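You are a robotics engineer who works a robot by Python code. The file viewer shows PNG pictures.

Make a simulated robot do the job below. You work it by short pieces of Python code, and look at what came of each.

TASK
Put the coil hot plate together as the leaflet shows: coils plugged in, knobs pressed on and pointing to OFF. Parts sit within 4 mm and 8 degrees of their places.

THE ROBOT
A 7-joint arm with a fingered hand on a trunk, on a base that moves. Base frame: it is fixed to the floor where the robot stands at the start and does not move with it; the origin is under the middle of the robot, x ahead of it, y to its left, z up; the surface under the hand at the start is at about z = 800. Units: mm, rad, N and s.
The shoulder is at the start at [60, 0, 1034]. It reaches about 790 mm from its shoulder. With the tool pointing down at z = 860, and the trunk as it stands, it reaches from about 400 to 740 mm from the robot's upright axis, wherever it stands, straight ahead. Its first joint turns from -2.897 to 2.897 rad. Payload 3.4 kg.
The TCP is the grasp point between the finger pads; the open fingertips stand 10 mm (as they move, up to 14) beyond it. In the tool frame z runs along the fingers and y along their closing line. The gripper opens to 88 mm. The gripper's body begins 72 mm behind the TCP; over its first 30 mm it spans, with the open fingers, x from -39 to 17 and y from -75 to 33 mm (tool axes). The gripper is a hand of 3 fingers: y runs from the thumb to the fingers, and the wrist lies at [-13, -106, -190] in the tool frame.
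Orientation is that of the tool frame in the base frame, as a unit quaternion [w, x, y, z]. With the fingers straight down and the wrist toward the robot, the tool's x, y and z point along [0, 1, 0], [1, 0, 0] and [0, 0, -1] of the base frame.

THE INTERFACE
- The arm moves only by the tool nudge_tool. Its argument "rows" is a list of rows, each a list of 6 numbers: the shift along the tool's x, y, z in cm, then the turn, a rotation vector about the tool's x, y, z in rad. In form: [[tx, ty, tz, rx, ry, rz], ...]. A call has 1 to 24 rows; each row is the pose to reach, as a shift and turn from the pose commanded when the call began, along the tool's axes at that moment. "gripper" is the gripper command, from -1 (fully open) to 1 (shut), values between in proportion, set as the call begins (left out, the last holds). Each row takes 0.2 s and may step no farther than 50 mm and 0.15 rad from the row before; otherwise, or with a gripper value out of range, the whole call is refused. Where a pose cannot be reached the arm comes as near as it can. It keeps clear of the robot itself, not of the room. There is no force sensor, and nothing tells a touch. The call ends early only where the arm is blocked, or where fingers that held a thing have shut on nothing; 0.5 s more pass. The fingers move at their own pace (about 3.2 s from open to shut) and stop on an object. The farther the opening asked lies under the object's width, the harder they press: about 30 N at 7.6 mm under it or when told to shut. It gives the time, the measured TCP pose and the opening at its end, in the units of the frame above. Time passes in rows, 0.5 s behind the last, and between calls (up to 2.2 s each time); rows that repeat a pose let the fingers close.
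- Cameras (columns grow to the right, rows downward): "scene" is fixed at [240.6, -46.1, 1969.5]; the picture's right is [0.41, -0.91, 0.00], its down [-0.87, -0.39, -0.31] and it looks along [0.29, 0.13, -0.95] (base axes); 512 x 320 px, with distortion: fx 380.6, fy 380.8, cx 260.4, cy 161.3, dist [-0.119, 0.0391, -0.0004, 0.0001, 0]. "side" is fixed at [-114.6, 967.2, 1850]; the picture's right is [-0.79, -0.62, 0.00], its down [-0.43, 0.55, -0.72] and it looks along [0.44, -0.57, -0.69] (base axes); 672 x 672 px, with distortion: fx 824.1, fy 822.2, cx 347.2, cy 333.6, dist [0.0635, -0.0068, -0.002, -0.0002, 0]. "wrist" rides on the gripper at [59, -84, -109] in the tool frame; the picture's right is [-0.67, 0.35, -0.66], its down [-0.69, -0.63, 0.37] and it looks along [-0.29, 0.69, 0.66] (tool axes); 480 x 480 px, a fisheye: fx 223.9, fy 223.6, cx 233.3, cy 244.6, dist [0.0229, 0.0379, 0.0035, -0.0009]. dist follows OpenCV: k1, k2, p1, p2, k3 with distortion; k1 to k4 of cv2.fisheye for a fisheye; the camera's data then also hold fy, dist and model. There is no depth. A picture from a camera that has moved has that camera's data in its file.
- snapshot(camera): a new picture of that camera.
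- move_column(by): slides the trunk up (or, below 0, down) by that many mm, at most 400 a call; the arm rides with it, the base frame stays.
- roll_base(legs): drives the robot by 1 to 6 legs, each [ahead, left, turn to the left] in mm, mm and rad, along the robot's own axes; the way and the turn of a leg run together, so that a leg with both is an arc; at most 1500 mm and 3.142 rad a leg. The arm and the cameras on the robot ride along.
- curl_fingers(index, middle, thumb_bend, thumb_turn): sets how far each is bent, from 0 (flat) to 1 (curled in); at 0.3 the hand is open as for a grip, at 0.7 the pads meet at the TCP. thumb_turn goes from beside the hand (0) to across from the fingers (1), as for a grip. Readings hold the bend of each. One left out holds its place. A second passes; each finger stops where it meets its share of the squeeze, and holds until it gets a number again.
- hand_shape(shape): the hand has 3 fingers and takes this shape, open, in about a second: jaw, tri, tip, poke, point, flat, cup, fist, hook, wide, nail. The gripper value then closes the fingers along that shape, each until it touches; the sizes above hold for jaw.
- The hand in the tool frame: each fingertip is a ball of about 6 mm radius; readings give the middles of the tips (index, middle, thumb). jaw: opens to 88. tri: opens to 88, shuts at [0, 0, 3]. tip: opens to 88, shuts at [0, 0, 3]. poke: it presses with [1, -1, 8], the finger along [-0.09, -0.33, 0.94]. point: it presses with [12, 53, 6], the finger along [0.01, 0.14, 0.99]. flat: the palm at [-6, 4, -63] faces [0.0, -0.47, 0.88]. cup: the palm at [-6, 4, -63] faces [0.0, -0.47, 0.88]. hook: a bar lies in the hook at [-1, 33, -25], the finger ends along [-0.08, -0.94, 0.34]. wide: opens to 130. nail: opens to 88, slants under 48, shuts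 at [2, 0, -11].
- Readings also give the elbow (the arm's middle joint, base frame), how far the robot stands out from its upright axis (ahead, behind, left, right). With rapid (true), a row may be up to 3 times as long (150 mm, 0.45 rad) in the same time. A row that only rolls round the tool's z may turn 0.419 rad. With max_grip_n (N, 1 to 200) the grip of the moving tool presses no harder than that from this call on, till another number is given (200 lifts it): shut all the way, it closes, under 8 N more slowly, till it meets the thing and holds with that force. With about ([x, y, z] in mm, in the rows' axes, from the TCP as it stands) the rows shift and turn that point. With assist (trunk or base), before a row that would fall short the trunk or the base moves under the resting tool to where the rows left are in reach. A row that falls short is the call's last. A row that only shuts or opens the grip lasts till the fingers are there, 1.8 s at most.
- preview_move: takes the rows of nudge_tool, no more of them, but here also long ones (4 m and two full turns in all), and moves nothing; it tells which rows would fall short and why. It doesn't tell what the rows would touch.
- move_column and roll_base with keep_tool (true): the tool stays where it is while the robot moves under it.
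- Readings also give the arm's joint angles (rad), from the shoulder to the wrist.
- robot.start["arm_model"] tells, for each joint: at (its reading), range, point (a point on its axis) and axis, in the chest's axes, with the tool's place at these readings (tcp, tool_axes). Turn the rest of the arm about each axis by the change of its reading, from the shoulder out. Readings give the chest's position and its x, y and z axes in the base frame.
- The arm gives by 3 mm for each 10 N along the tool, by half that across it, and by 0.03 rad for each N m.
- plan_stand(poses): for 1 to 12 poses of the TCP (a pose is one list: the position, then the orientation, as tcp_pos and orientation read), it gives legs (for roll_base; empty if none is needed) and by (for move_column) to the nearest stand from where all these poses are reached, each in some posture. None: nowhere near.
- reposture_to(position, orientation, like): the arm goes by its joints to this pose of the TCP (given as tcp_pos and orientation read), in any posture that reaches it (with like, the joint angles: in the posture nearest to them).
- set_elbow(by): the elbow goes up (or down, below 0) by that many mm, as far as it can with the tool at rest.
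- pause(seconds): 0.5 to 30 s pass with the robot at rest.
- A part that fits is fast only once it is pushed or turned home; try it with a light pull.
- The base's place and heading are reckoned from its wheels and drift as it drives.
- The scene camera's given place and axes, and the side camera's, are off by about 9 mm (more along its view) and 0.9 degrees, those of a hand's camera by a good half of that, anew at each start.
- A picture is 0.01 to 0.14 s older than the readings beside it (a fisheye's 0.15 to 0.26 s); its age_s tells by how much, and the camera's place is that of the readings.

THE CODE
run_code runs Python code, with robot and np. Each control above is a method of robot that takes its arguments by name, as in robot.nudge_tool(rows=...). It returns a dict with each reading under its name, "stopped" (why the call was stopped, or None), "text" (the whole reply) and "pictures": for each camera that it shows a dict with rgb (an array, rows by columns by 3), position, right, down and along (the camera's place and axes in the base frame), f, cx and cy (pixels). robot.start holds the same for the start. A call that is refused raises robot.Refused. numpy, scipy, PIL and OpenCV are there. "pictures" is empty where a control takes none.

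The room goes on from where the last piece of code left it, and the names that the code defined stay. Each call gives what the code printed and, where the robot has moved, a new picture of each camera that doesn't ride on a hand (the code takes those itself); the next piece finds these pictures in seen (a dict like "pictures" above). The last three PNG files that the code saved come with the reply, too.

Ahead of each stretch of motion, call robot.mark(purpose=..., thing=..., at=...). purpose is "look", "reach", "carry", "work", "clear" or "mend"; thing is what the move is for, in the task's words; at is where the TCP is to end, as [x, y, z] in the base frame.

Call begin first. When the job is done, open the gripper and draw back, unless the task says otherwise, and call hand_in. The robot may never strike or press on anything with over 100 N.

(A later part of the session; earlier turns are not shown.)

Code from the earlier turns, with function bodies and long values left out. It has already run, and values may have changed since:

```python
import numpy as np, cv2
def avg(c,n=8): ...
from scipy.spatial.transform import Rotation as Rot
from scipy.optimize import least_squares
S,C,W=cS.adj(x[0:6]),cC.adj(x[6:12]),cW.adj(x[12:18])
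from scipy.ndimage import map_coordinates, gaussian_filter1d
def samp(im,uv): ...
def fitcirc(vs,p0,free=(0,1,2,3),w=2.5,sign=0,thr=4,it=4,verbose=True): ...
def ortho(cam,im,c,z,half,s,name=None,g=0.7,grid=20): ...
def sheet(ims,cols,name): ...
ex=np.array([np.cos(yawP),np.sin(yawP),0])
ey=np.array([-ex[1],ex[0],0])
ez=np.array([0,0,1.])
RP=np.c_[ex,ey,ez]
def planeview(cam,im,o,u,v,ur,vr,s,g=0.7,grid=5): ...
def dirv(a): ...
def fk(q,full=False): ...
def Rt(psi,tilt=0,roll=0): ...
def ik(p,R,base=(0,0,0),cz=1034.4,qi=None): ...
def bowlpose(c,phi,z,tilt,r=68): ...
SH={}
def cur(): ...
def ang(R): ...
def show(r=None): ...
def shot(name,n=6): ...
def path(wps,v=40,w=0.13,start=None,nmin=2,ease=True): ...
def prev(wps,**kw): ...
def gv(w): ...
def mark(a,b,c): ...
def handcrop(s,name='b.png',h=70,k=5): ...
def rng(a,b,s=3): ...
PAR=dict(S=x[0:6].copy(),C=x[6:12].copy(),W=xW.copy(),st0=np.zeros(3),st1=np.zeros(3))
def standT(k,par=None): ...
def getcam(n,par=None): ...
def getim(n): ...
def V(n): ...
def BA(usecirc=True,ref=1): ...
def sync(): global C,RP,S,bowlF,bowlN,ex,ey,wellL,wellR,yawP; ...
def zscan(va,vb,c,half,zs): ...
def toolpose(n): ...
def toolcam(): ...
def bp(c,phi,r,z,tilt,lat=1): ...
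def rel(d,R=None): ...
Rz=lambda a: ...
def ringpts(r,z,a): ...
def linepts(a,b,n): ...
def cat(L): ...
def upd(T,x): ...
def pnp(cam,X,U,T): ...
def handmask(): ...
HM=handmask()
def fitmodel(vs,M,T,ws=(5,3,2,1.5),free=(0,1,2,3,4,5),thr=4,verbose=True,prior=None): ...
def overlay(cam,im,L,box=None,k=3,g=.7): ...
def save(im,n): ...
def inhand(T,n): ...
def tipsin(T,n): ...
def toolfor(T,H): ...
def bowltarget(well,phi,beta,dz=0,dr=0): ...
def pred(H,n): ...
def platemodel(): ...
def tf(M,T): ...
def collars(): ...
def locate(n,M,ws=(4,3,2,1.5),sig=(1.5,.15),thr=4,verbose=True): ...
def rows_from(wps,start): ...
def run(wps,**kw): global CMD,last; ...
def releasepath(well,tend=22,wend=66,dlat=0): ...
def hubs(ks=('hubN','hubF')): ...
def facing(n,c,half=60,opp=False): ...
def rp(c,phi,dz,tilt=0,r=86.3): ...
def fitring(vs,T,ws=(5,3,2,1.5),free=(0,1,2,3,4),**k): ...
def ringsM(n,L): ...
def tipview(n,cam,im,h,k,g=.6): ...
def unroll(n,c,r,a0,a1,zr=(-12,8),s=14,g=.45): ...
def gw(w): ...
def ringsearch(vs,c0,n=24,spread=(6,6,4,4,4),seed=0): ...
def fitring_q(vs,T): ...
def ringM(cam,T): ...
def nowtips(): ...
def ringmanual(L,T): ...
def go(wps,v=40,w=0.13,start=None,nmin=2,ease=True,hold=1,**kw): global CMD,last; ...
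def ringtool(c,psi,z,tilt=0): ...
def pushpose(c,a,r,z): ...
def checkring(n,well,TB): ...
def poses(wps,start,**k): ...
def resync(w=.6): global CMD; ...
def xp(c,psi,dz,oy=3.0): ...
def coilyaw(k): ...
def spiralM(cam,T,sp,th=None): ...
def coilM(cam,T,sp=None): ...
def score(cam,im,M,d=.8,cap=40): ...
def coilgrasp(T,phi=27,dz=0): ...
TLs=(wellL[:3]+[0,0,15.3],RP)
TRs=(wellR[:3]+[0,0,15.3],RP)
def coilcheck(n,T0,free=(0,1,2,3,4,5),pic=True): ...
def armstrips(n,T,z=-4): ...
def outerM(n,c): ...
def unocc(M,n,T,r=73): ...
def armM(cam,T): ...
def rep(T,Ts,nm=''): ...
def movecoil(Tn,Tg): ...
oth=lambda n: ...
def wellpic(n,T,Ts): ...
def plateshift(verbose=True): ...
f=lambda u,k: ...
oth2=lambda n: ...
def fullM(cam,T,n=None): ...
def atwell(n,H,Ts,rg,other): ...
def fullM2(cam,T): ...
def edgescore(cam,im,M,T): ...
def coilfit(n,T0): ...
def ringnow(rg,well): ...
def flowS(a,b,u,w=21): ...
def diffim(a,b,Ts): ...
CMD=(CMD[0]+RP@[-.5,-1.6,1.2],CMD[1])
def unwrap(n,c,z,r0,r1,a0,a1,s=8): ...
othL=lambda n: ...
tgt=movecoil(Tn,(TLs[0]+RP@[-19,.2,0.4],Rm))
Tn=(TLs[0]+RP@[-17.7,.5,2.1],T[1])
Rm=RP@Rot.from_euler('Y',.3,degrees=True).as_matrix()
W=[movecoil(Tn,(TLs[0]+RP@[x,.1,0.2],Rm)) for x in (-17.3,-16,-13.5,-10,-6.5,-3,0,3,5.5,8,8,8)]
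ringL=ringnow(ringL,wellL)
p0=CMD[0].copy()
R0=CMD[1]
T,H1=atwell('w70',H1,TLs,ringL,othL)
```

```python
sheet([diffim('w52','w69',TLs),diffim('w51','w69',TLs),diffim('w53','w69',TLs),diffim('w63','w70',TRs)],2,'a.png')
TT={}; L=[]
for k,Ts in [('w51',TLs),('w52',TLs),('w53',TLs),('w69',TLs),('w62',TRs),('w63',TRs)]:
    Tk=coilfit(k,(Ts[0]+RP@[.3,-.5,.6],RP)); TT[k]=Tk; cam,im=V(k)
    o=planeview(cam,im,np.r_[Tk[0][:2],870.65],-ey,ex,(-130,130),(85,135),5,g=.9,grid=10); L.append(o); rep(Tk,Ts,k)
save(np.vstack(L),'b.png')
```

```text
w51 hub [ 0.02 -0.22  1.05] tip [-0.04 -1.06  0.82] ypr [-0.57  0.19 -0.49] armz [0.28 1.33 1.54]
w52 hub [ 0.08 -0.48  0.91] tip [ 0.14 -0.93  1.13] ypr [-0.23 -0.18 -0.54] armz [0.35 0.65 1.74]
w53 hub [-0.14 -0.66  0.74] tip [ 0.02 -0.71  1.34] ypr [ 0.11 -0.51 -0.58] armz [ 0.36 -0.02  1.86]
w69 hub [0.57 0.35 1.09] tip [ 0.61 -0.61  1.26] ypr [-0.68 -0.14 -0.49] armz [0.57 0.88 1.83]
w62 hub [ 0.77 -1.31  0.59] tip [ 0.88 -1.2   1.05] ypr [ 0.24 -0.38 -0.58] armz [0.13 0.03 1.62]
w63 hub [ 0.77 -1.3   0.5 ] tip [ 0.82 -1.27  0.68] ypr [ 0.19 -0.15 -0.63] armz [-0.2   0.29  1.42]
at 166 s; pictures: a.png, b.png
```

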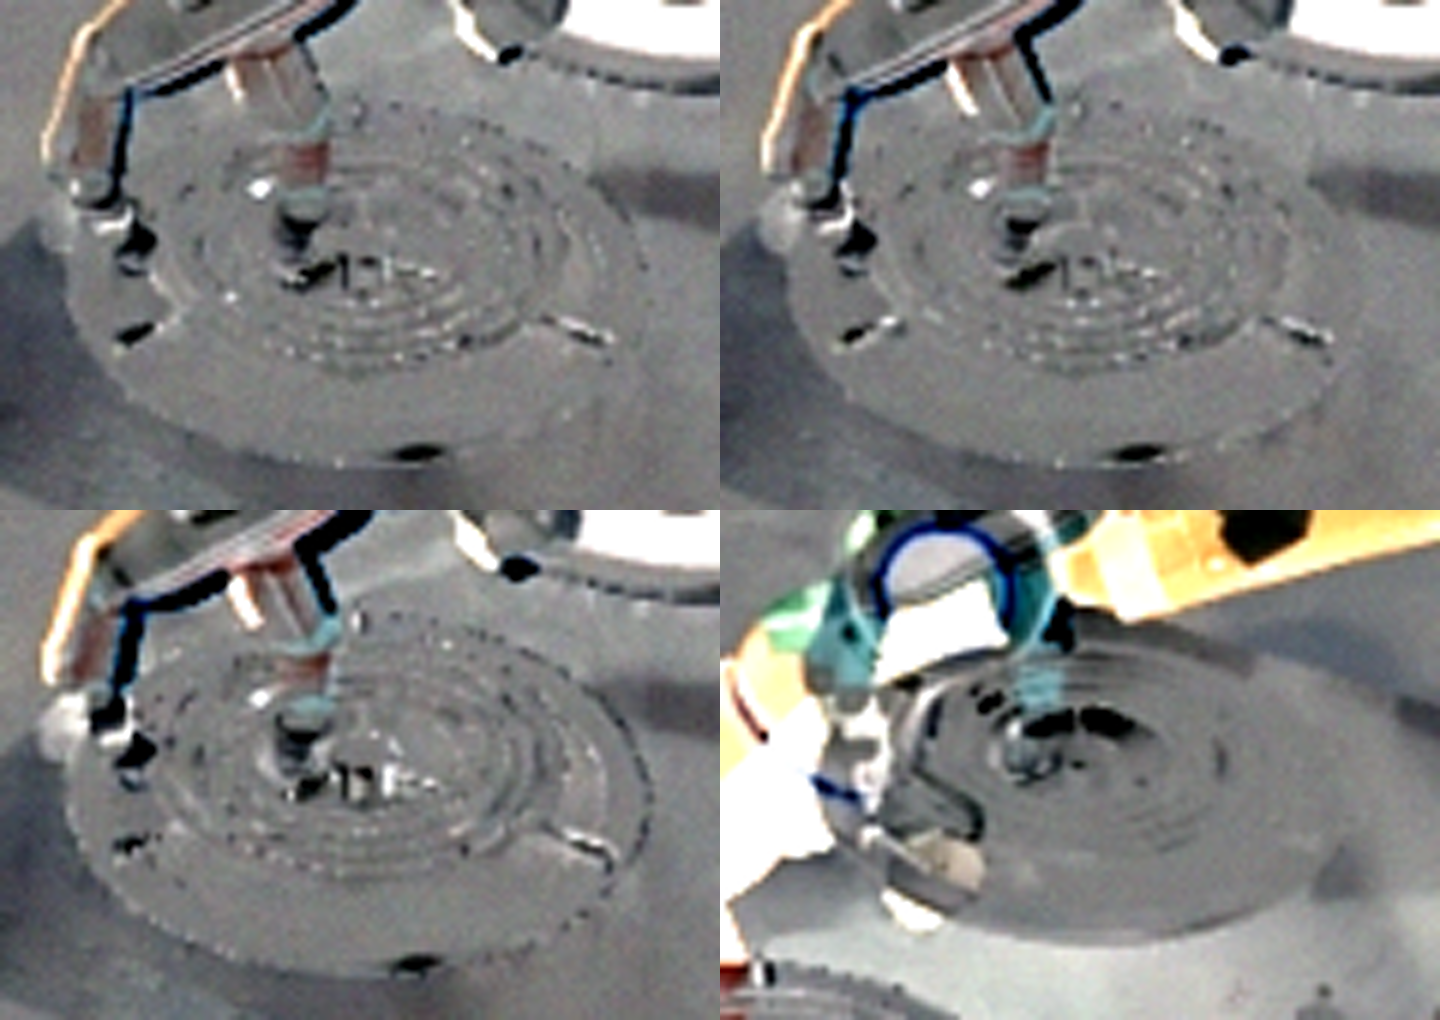

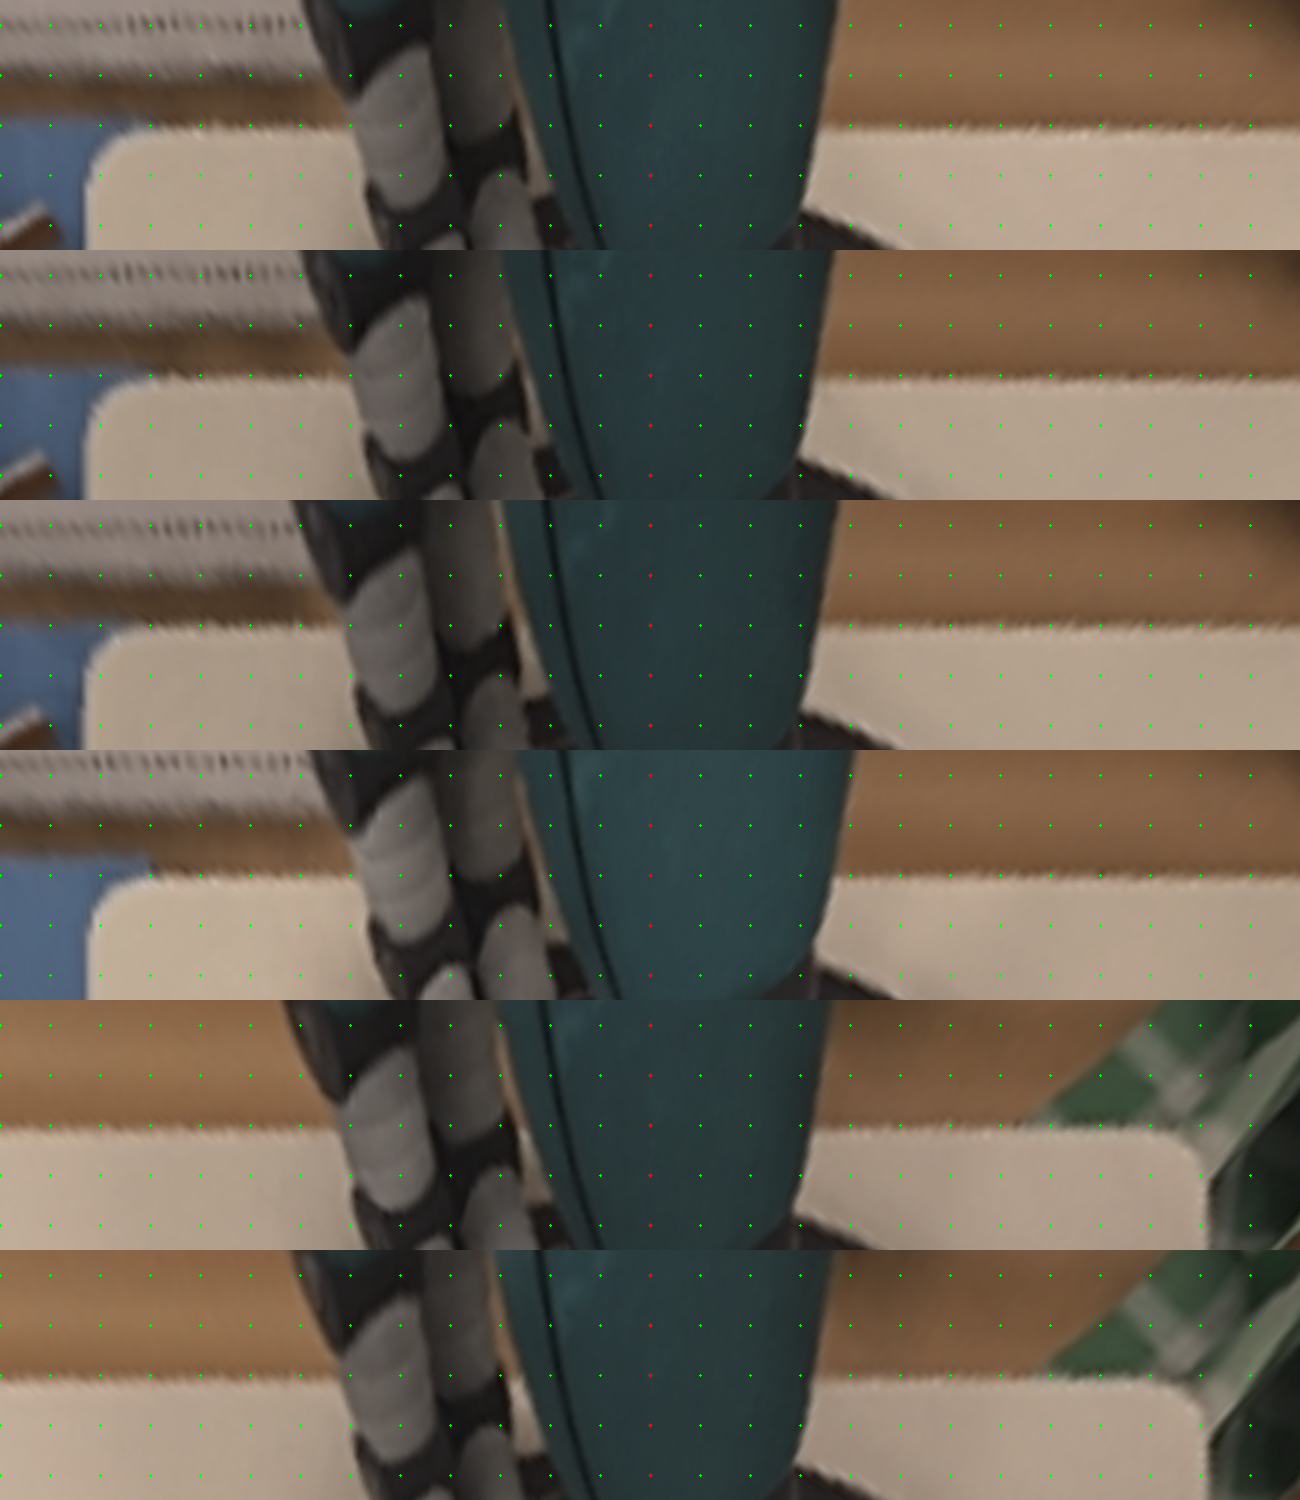

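```python
pA=W[0][0]-2.2*ex; R0=W[0][1]
mark('mend','coil',pA)
P=poses([(pA+RP@[6,0,1],R0),(pA+RP@[0,0,2],R0),(pA+RP@[-2,0,10],R0)],CMD,v=6,ease=False)
P+=[(pA+RP@np.array(d),R0) for d in [(-4,0,22),(-7,0,36),(-10,0,46),(-10,0,48),(-7,0,40),(-3,0,27),(-1,0,15),(0,0,7),(0,0,2.5),(0,0,.5),(0,0,.5),(0,0,.5)]]
run(P)
ringL=ringnow(ringL,wellL)
T,H1=atwell('w71',H1,TLs,ringL,othL); wellpic('w71',T,TLs)
```

```text
t 169.9 tcp [639.9 -53.4 887.1] ang [37.79  0.98 -0.35] w 30.6 stop None
  q [ 1.24  0.9   1.25  1.85 -0.77  0.54 -0.3 ] tips [[5.1, 17.9, 3.8], [-9.5, 17.8, 3.1], [0.6, -31.0, 2.8]] bend [0.59 0.59 0.53 1.  ] chest [ 113.2  -70.1 1034.5]
ring then [1.45 0.37 4.5 ] now [1.92 1.1  4.5 ]
inhand [  0.89 -54.28   2.11] [[72.3, 34.6, -2.5], [72.8, 23.0, -1.7], [23.3, 30.5, -0.9]]
loc w71 [-0.3  -0.14  2.03  0.21  0.13 -0.03] n 171 med 0.1 tcp [640.12 -50.41 887.53] [38.04  0.79 -0.46]
wrist hub [-20.71   1.11   0.2 ] tip [-20.74   0.52   0.12] ypr [-0.46  0.07 -0.17] armz [-0.06  0.31  0.36]
tcp-cmd [0.44 2.42 0.13]
side hub [-21.04   1.45   0.2 ] tip [-21.07   0.86   0.12] ypr [-0.46  0.07 -0.17] armz [-0.06  0.31  0.36]
at 170 s; pictures: scene, side, a.png, b.png
```

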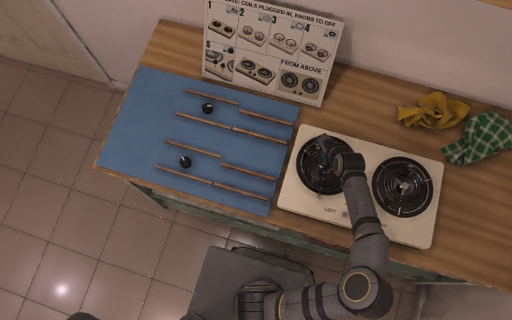

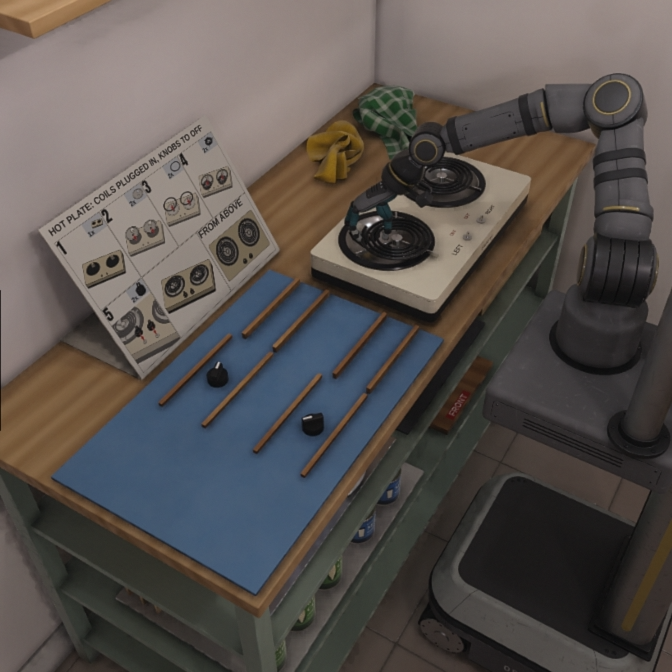

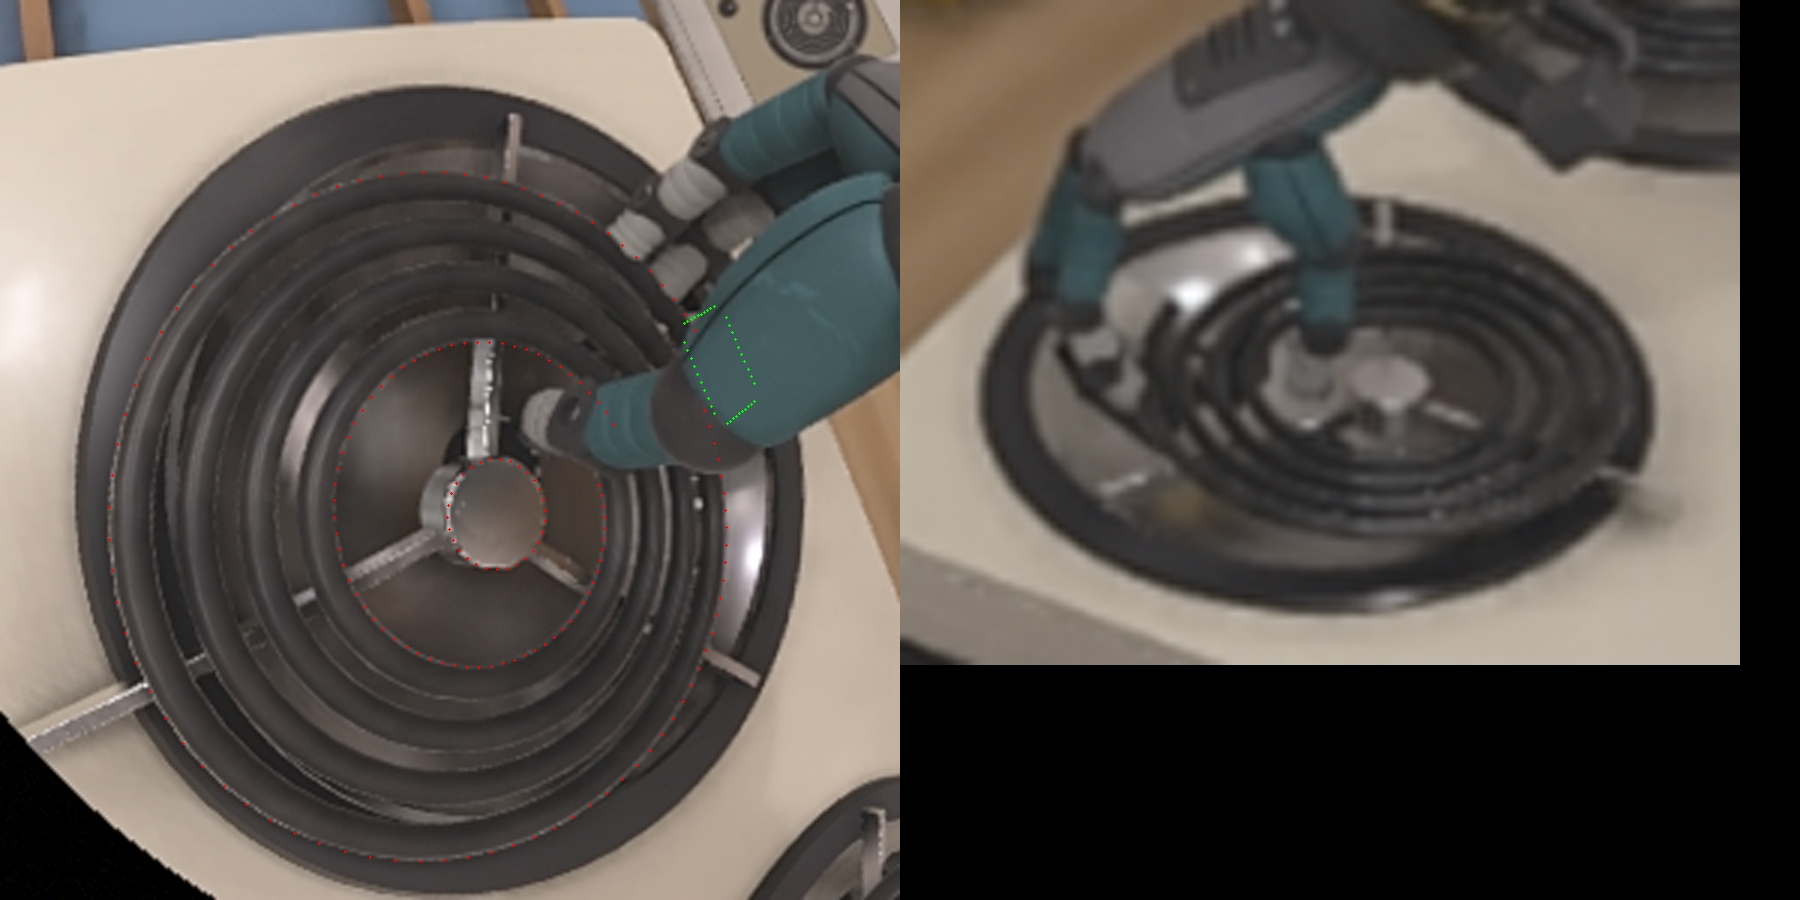

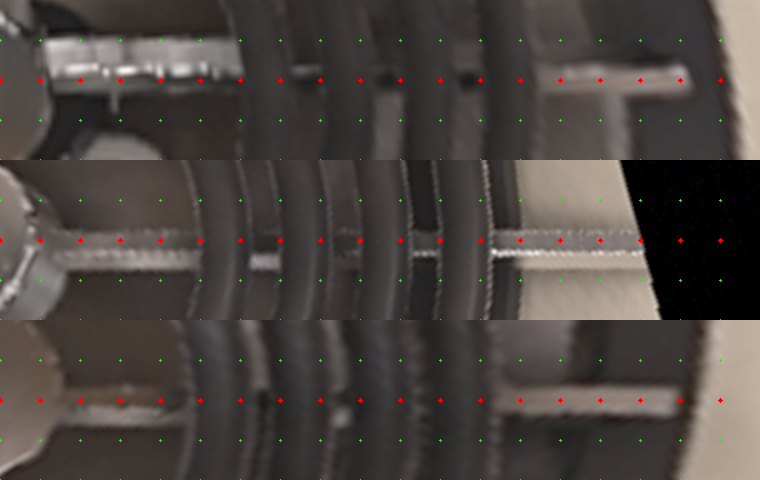

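```python
Tn=T
Rm=RP@Rot.from_euler('Z',.6,degrees=True).as_matrix()
mk=lambda x,Tn=Tn,Rm=Rm,C0=CMD:(TLs[0]+RP@[x,-1.0,0.3]+Rm@Tn[1].T@(C0[0]-Tn[0]),Rm@Tn[1].T@C0[1])
mark('work','coil',mk(5.5)[0])
run([mk(x) for x in (-19.5,-17,-14,-10.5,-7,-4,-1.5,1,3.5,5.5,5.5,5.5)])
ringL=ringnow(ringL,wellL)
H1=(np.array([1.5,-55.5,1.7]),H1[1])
T,H1=atwell('w72',H1,TLs,ringL,othL); wellpic('w72',T,TLs)
sidefit=lambda k,Ts: rep(fitmodel([(S,SH[k]['S'],coilM(S,Ts))],None,(Ts[0]+[0,0,.4],RP),ws=(2,1.5),free=(0,1),verbose=False),Ts,k)
sidefit('w72',TLs); sheet([diffim('w69','w72',TLs),diffim('w52','w72',TLs)],2,'b.png')
```

```text
t 172.3 tcp [662.9 -52.6 887.5] ang [39.07  1.08 -0.39] w 31.3 stop None
  q [ 1.15  0.96  1.22  1.72 -0.76  0.59 -0.35] tips [[5.1, 15.6, 2.2], [-7.6, 15.8, 3.0], [2.6, -33.0, 2.7]] bend [0.61 0.61 0.53 0.99] chest [ 113.1  -70.9 1033.9]
ring then [1.45 0.36 4.5 ] now [2.2  1.12 4.5 ]
inhand [  2.86 -55.63   1.55] [[71.2, 33.6, -2.0], [72.2, 23.5, -2.8], [22.6, 31.2, -1.6]]
loc w72 [ 0.25  0.8   0.93  0.1   0.08 -0.01] n 133 med 0.1 tcp [663.13 -49.22 887.38] [39.11  0.87 -0.36]
wrist hub [ 0.59 -0.52  0.7 ] tip [ 0.76 -0.6   1.35] ypr [ 0.06 -0.54 -0.5 ] armz [ 0.46 -0.1   1.75]
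tcp-cmd [-2.33  1.97 -0.24]
side hub [-0.07 -0.37  0.7 ] tip [ 0.09 -0.45  1.35] ypr [ 0.06 -0.54 -0.5 ] armz [ 0.46 -0.1   1.75]
w72 hub [-0.23 -0.45  0.4 ] tip [-0.23 -0.45  0.4 ] ypr [0. 0. 0.] armz [0.4 0.4 0.4]
at 172 s; pictures: scene, side, a.png, b.png
```

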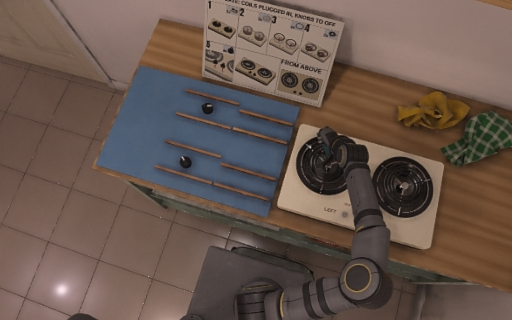

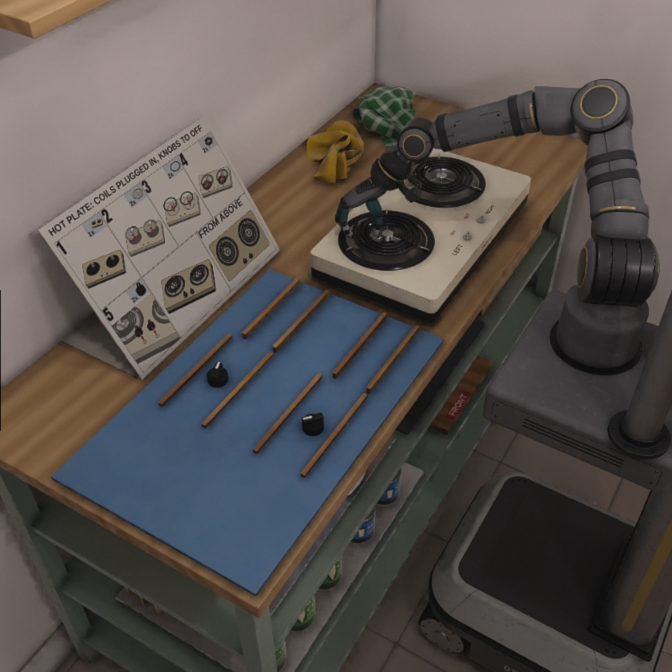

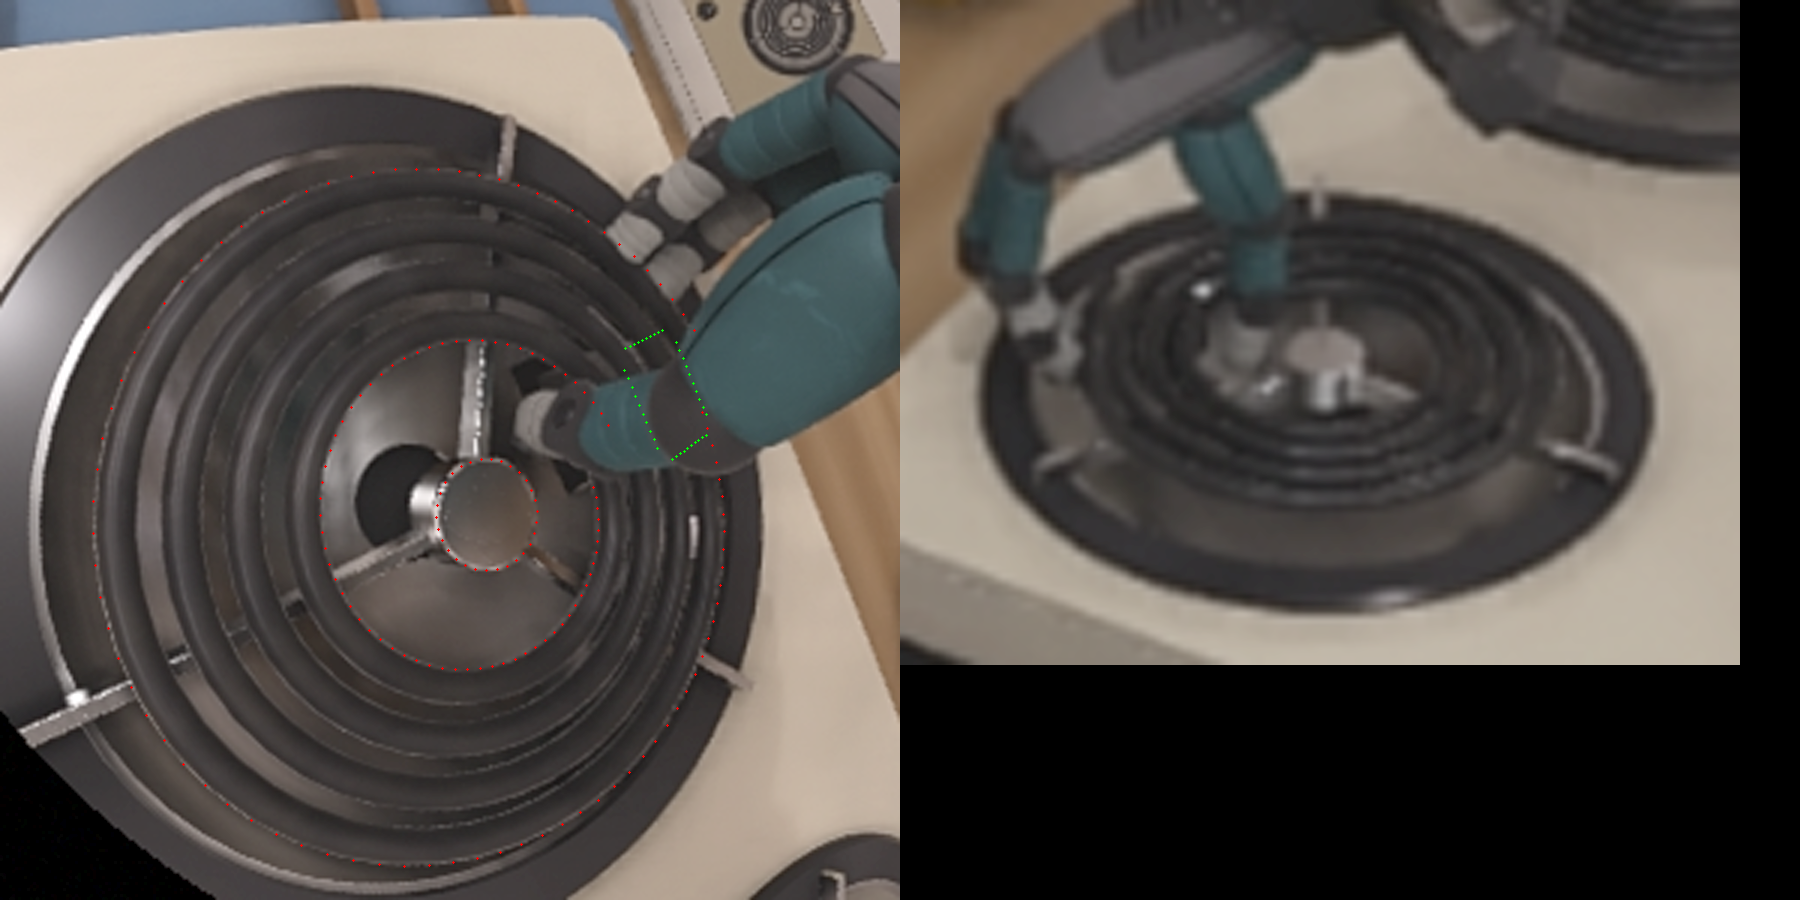

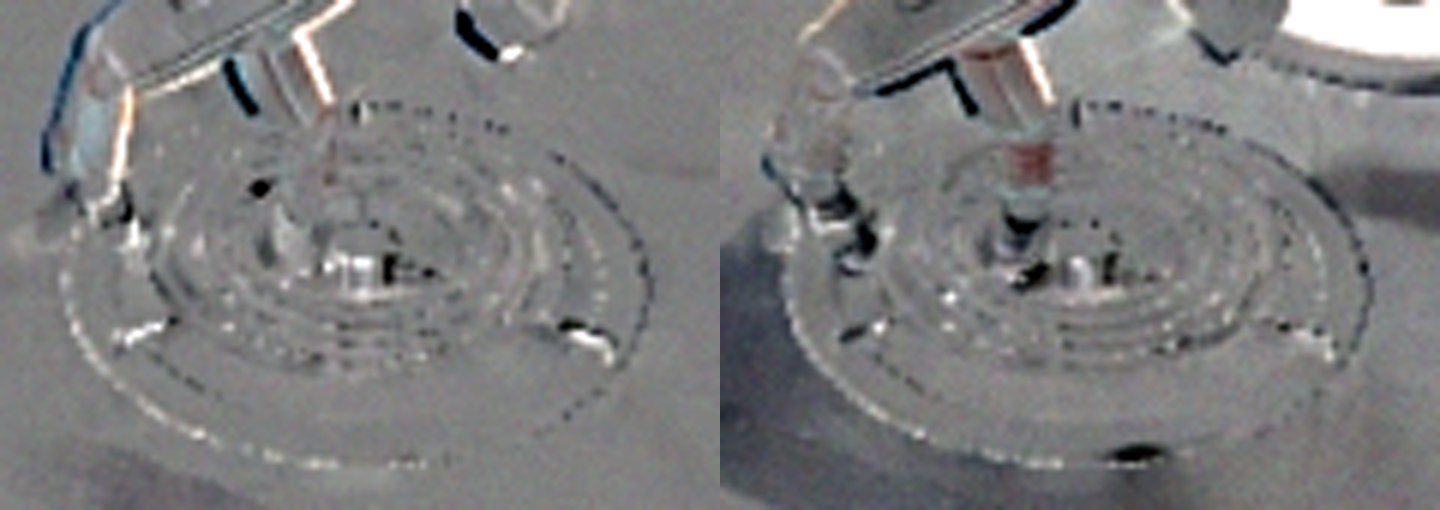

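```python
mark('work','coil',mk(-1.5)[0])
run([mk(x) for x in (2.5,0,-1.5,-1.5)])
H1=(np.array([0.3,-54.2,1.7]),H1[1])
T,H1=atwell('w73',H1,TLs,ringL,othL)
sidefit('w73',TLs); sheet([diffim('w53','w72',TLs),diffim('w72','w73',TLs)],2,'b.png')
```

```text
t 173.2 tcp [662.5 -52.3 888. ] ang [38.92  0.78 -0.5 ] w 30.6 stop None
  q [ 1.17  0.95  1.23  1.74 -0.76  0.58 -0.35] tips [[5.7, 18.5, 2.8], [-7.6, 18.0, 3.0], [0.8, -31.4, 3.0]] bend [0.59 0.59 0.54 0.99] chest [ 113.5  -70.4 1035. ]
inhand [  2.57 -54.88   1.38] [[73.4, 34.3, -2.5], [73.6, 23.9, -2.7], [23.5, 27.5, -2.0]]
loc w73 [ 1.13  0.48  2.1   0.16  0.03 -0.19] n 135 med 0.1 tcp [662.19 -49.48 887.66] [39.12  0.58 -0.5 ]
wrist hub [ 0.43 -0.51  0.85] tip [ 0.6  -0.55  1.53] ypr [ 0.08 -0.57 -0.43] armz [0.72 0.01 1.82]
tcp-cmd [3.7  1.83 0.03]
side hub [-0.24 -0.16  0.85] tip [-0.07 -0.2   1.53] ypr [ 0.08 -0.57 -0.43] armz [0.72 0.01 1.82]
w73 hub [-0.26 -0.48  0.4 ] tip [-0.26 -0.48  0.4 ] ypr [0. 0. 0.] armz [0.4 0.4 0.4]
at 173 s; pictures: scene, side, b.png
```

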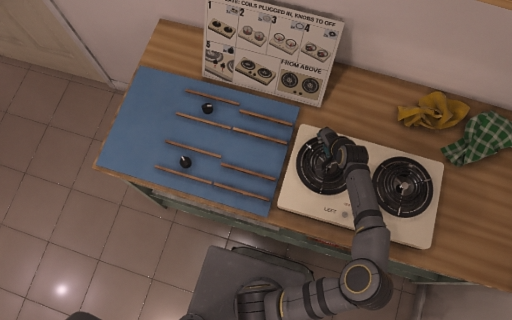

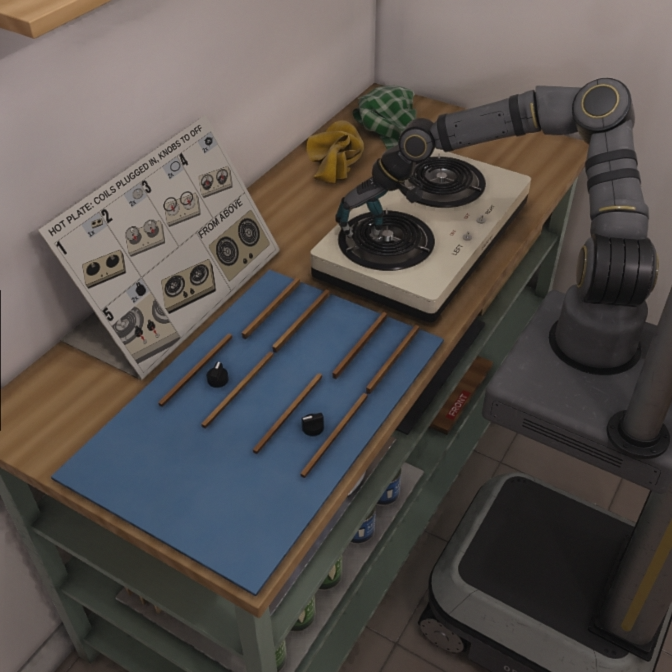

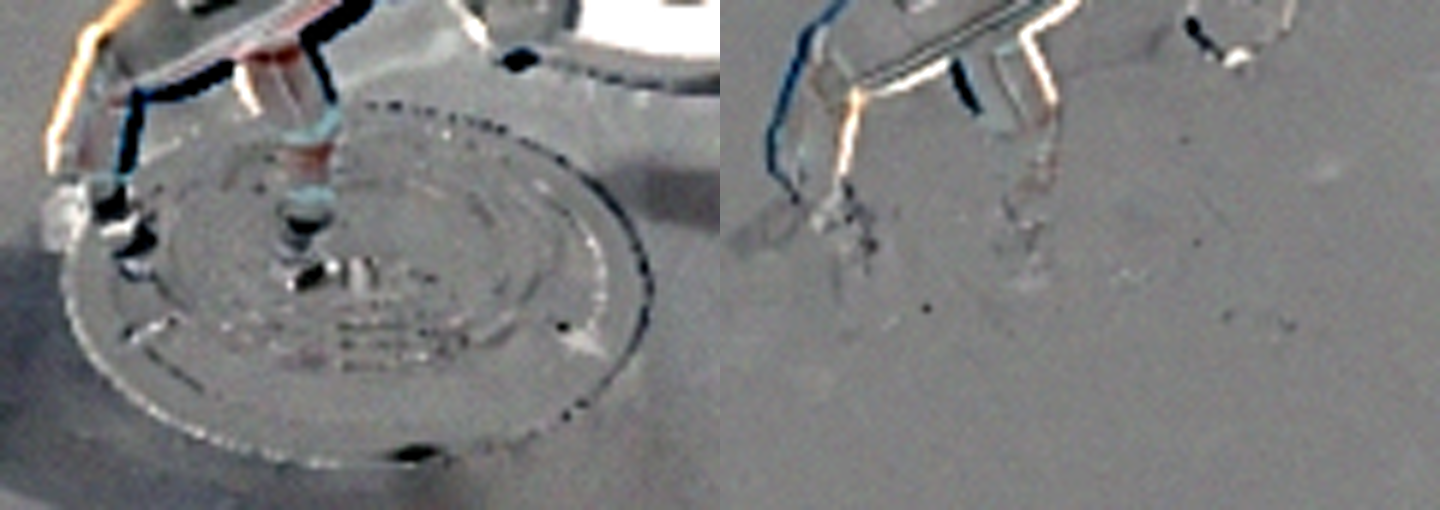

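```python
def ecc(a,b,box,cam='S'):
    x0,y0,x1,y1=box; g=lambda k:cv2.GaussianBlur(cv2.cvtColor(SH[k][cam],cv2.COLOR_RGB2GRAY).astype(np.float32),(0,0),1.0)
    A=np.log(g(a)+5);B=np.log(g(b)+5); A-=cv2.GaussianBlur(A,(0,0),4);B-=cv2.GaussianBlur(B,(0,0),4)
    gy,gx=np.gradient((A+B)/2); sl=np.s_[y0:y1,x0:x1]; J=np.c_[gx[sl].ravel(),gy[sl].ravel()]; r=(A-B)[sl].ravel()
    return least_squares(lambda x:J@x-r,[0,0],loss='soft_l1',f_scale=.01).x
for k in ('w59','w60','w61','w62','w63','w64','w66','w67','w68','w69','w70','w71','w72','w73'):
    print(k,'column',ecc('w71',k,(620,300,672,470)),'shelf',ecc('w71',k,(478,360,520,425)),'coilR',ecc('w62',k,(440,185,475,200)) if k in('w63',) else '', 'coilL',ecc('w72',k,(385,240,420,258)) if k=='w73' else '')
```

```text
w59 column [-0.24  0.41] shelf [-0.11  0.2 ] coilR  coilL 
w60 column [-0.09  0.49] shelf [-0.04  0.2 ] coilR  coilL 
w61 column [0.06 0.45] shelf [0.02 0.15] coilR  coilL 
w62 column [0.75 0.77] shelf [0.13 0.07] coilR  coilL 
w63 column [-0.65  0.11] shelf [-0.24  0.18] coilR [-0.   -0.02] coilL 
w64 column [-0.19  0.47] shelf [-0.11  0.22] coilR  coilL 
w66 column [-0.14  0.39] shelf [-0.11  0.23] coilR  coilL 
w67 column [-0.29  0.42] shelf [-0.14  0.24] coilR  coilL 
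w68 column [-0.28  0.43] shelf [-0.15  0.23] coilR  coilL 
w69 column [0.48 0.89] shelf [0.06 0.22] coilR  coilL 
w70 column [0.04 0.01] shelf [0.01 0.01] coilR  coilL 
w71 column [0. 0.] shelf [0. 0.] coilR  coilL 
w72 column [0.59 0.26] shelf [ 0.16 -0.  ] coilR  coilL 
w73 column [-0.33 -0.02] shelf [-0.18  0.16] coilR  coilL [-0.01  0.  ]
at 173 s; pictures: none, as the robot has not moved
```

```python
kN=np.array([469.3,326.4,822.]); kF=np.array([659.6,350.4,822.])
def views(c,maxd=330):
    out=[]
    for k in SH:
        cam=getcam(k); d=np.linalg.norm(cam.pos-c); u=cam.proj(c)[0]
        if d<maxd and np.linalg.norm(u-[233,245])<235 and 20<u.min() and u.max()<460 and HM[int(u[1]),int(u[0])]>0 and (c-cam.pos)@cam.R[:,2]>0: out.append((d,k))
    return sorted(out)
def kcrop(k,c,L=[],size=300,g=.5):
    cam,im=V(k); u=cam.proj(c)[0].round().astype(int); h=int(224*36/np.linalg.norm(cam.pos-c))+2; h=min(h,u.min(),479-u.max())
    o=overlay(cam,im,L,(u[0]-h,u[1]-h,u[0]+h,u[1]+h),size/(2*h),g); cv2.putText(o,k,(4,16),0,.6,(255,255,0),1); return o
for c,nm in ((kN,'a.png'),(kF,'b.png')):
    vs=views(c); print([(k,int(d)) for d,k in vs]); sheet([kcrop(k,c) for d,k in vs[:18]],6,nm)
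```

```text
[('w26', 172), ('w25b', 172), ('w25', 172), ('w27', 172), ('w32', 189), ('w20', 211), ('w45', 214), ('w46', 215), ('w21', 229), ('w44', 231), ('w23', 231), ('w24', 232), ('w22', 234), ('w47', 234), ('w12', 300)]
[('w13', 192), ('w56', 213), ('w55', 216), ('w12', 224), ('w54', 230), ('w32', 236), ('w14', 238), ('w57', 287), ('w45', 326), ('w46', 328)]
at 173 s; pictures: a.png, b.png
```

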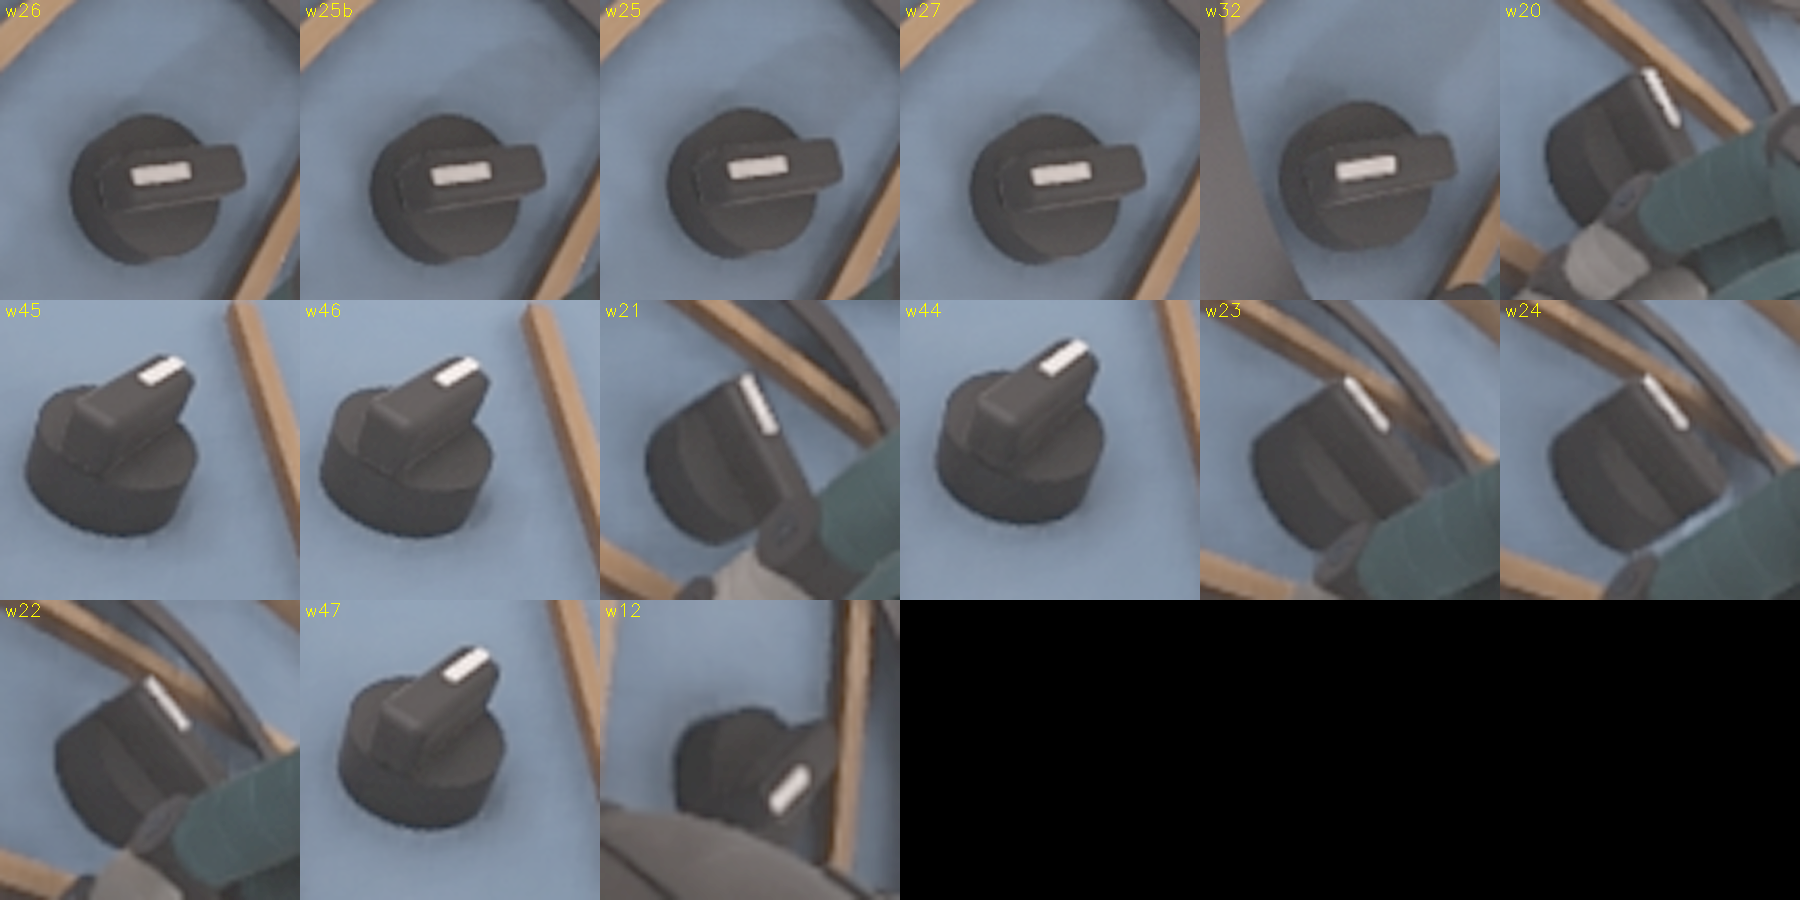

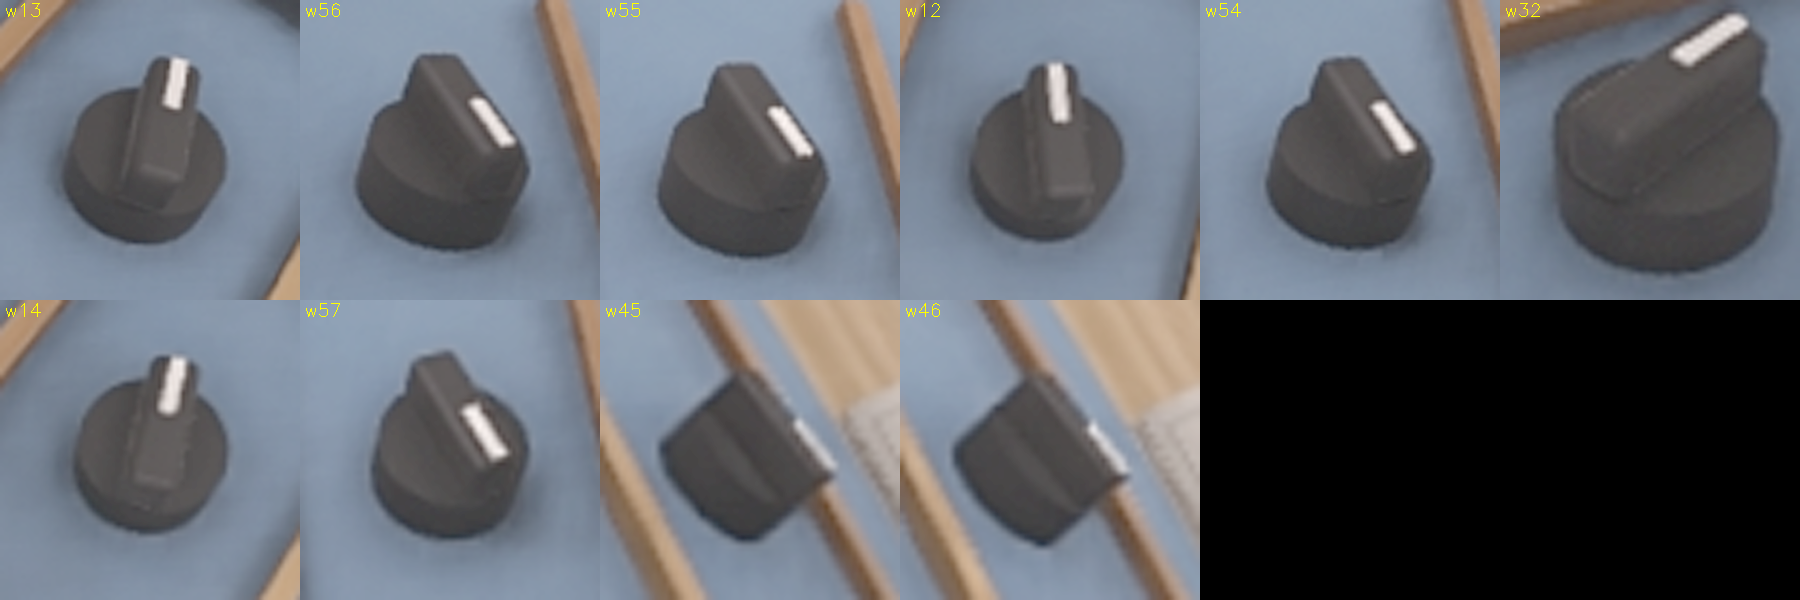

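```python
KP=np.array([18,14,17.5,5.7,28.5,3.5,17,1.7,.5])  # r,h1,L/2,W/2,H,mark x0,x1,half width,mark dz
def knobcand(KP,d):
    r,h,L,Wd,H,m0,m1,mw,mz=KP; a=rng(0,360,6); c=.7
    a0=np.degrees(np.arctan2(d[1],d[0])); da=np.degrees(np.arccos(min(1,18/max(np.hypot(*d[:2]),18))))
    A=cat([ringpts(r,0,a),ringpts(r,h,a)]+[linepts(r*dirv(a0+s*da),r*dirv(a0+s*da)+[0,0,h],6) for s in(1,-1)])
    B=[]
    for s in (1,-1):
        B+=[linepts((-L*1.2,s*(Wd-c),H-c),(L*1.2,s*(Wd-c),H-c),14),linepts((s*(L-c),-Wd,H-c),(s*(L-c),Wd,H-c),5)]
        B+=[linepts((s*(L-c),t*(Wd-c),h),(s*(L-c),t*(Wd-c),H),6) for t in(1,-1)]
    Mk=cat([linepts((m0-1,s*mw,H+mz),(m1+1,s*mw,H+mz),10) for s in(1,-1)]+[linepts((x,-mw,H+mz),(x,mw,H+mz),3) for x in(m0,m1)])
    return A,cat(B),Mk
def knobsel(KP,d):
    A,B,Mk=knobcand(KP,d); r,h,L,Wd,H=KP[:5]; v=-d/np.linalg.norm(d); a=np.cross(v,ez); a/=np.linalg.norm(a); b=np.cross(v,a)
    pr=lambda X:(np.c_[(X-d)@a,(X-d)@b]/((X-d)@v)[:,None]*np.linalg.norm(d)).astype(np.float32)
    hA=cv2.convexHull(pr(A[0])); hB=cv2.convexHull(pr(np.array([(s*(L-.7),t*(Wd-.7),z) for s in(1,-1) for t in(1,-1) for z in(h,H-.7)])))
    ds=lambda h_,X:np.array([cv2.pointPolygonTest(h_,(float(p[0]),float(p[1])),True) for p in pr(X)])
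    return np.r_[(ds(hA,A[0])<.05)&(ds(hB,A[0])<-1.2),(ds(hB,B[0])<.05)&(ds(hA,B[0])<-1.2),np.ones(len(Mk[0]),bool)]
def knobM(cam,T):
    d=(cam.pos-T[0])@T[1]; ok=knobsel(KP,d); M=cat(knobcand(KP,d)); return M[0][ok],M[1][ok]
Rzd=lambda a:Rot.from_euler('z',a,degrees=True).as_matrix()
KT={'N':(np.array([469.3,326.4,807.6]),Rzd(98)),'F':(np.array([659.6,350.4,807.6]),Rzd(-62))}
KV=[('N',k) for k in('w26','w25b','w32','w45','w46','w44','w47','w24','w22')]+[('F',k) for k in('w13','w56','w55','w12','w54','w32','w14','w57','w46')]
OFF=np.zeros((len(KV),3))
for i,(kn,k) in enumerate(KV):
    T0=KT[kn]; cam=getcam(k); T1=fitmodel([V(k)],knobM(cam,T0),T0,ws=(6,4,3,2),free=(0,1),verbose=False); OFF[i]=T1[0]-T0[0]
for w in (3,2,1.5,1.5):
    E=[]
    for i,(kn,k) in enumerate(KV):
        cam,im=V(k); T0=(KT[kn][0]+OFF[i],KT[kn][1]); d=(cam.pos-T0[0])@T0[1]; sel=knobsel(KP,d); M=knobM(cam,T0)
        X=M[0]@T0[1].T+T0[0]; u=cam.proj(X); t=cam.proj(X+.3*M[1]@T0[1].T)-u; t/=np.linalg.norm(t,axis=1)[:,None]; nn=np.c_[t[:,1],-t[:,0]]
        s_=np.arange(-w-1,w+1.01,.1); p_=255*(samp(im,u[:,None]+s_[None,:,None]*nn[:,None])/255)**1.3; m=np.linalg.norm(gaussian_filter1d(p_,6,axis=1,order=1)*10,axis=2); m[:,:10]=0;m[:,-10:]=0; j=m.argmax(1); ok=(m.max(1)>4)&(j>10)&(j<len(s_)-11)
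        E.append((cam,d,np.where(sel)[0][ok],(u+s_[j][:,None]*nn)[ok],nn[ok]))
    def unp(y): return KP+y[:9],{kn:(KT[kn][0]+[*y[9+3*j:11+3*j],0],KT[kn][1]@Rzd(y[11+3*j])) for j,kn in enumerate('NF')},OFF+y[15:].reshape(-1,3)
    def f(y):
        kp,kt,of=unp(y); out=[]
        for i,((kn,k),(cam,d,idx,e,nn)) in enumerate(zip(KV,E)): out.append(((cam.proj(cat(knobcand(kp,d))[0][idx]@kt[kn][1].T+kt[kn][0]+of[i])-e)*nn).sum(1))
        return np.concatenate(out+[of.ravel()*.15])
    so=least_squares(f,np.zeros(15+3*len(KV)),loss='soft_l1',f_scale=.4,max_nfev=12); KP,KT,OFF=unp(so.x)
print(KP,np.median(abs(so.fun))); print(OFF.round(1).tolist())
yawof=lambda R:np.degrees(np.arctan2(R[1,0],R[0,0]))
Sa=avg('side',6)['rgb'];Ca=avg('scene',6)['rgb']
for kn in 'NF':
    print(kn,KT[kn][0],yawof(KT[kn][1])); fitmodel([(S,Sa,knobM(S,KT[kn])),(C,Ca,knobM(C,KT[kn]))],None,KT[kn],ws=(2,1.5),free=(0,1,5))
sheet([kcrop(k,KT[kn][0]+[0,0,14],[(knobM(getcam(k),KT[kn]),(KT[kn][0]+OFF[i],KT[kn][1]))]) for i,(kn,k) in enumerate(KV)],6,'a.png')
L=[]
for nm in ('shaftL','shaftR'):
    c=PAR['p_'+nm]; print(nm,c); vs=views(c,420); print([(k,int(d)) for d,k in vs]); L+=[kcrop(k,c+[0,0,4],g=.9) for d,k in vs[:6]]
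sheet(L,6,'b.png')
```

```text
[18.11 14.29 17.61  5.87 27.37  1.28 15.79  1.63  1.07] 0.11324780981043783
[[2.4, 2.3, 10.9], [2.2, 4.1, 12.9], [2.9, -3.9, -1.6], [-1.2, -0.6, -1.3], [0.7, -4.5, 2.1], [-0.6, 1.8, -0.3], [-0.4, -0.1, 0.7], [-2.5, -0.4, 2.2], [-4.0, 0.1, 3.8], [-0.4, -1.5, -0.5], [-0.6, 1.2, 0.3], [0.1, 0.3, -1.8], [-0.6, -1.3, -1.6], [0.3, 1.0, -0.2], [0.2, -3.3, 2.2], [-0.4, -2.2, 0.8], [-0.7, 2.0, 1.6], [3.3, 4.3, -4.0]]
0.6628248014845011
0.665476393235146
N [464.13 332.68 807.6 ] 84.32608326065166
fit [463.64 330.39 807.6 ] ypr [70.31  0.    0.  ] n [89, 96] med 0.32
F [660.44 350.52 807.6 ] -63.04370835507581
fit [660.78 349.87 807.6 ] ypr [-64.53   0.     0.  ] n [103, 71] med 0.28
shaftL [ 499.57 -182.11  872.62]
[('w8', 193), ('w9', 219), ('w7', 225), ('w10', 322), ('w1', 379), ('w11', 397), ('w0', 419)]
shaftR [ 507.55 -245.73  872.32]
[('w8', 172), ('w9', 186), ('w7', 207), ('w10', 364), ('w1', 391)]
at 173 s; pictures: a.png, b.png
```

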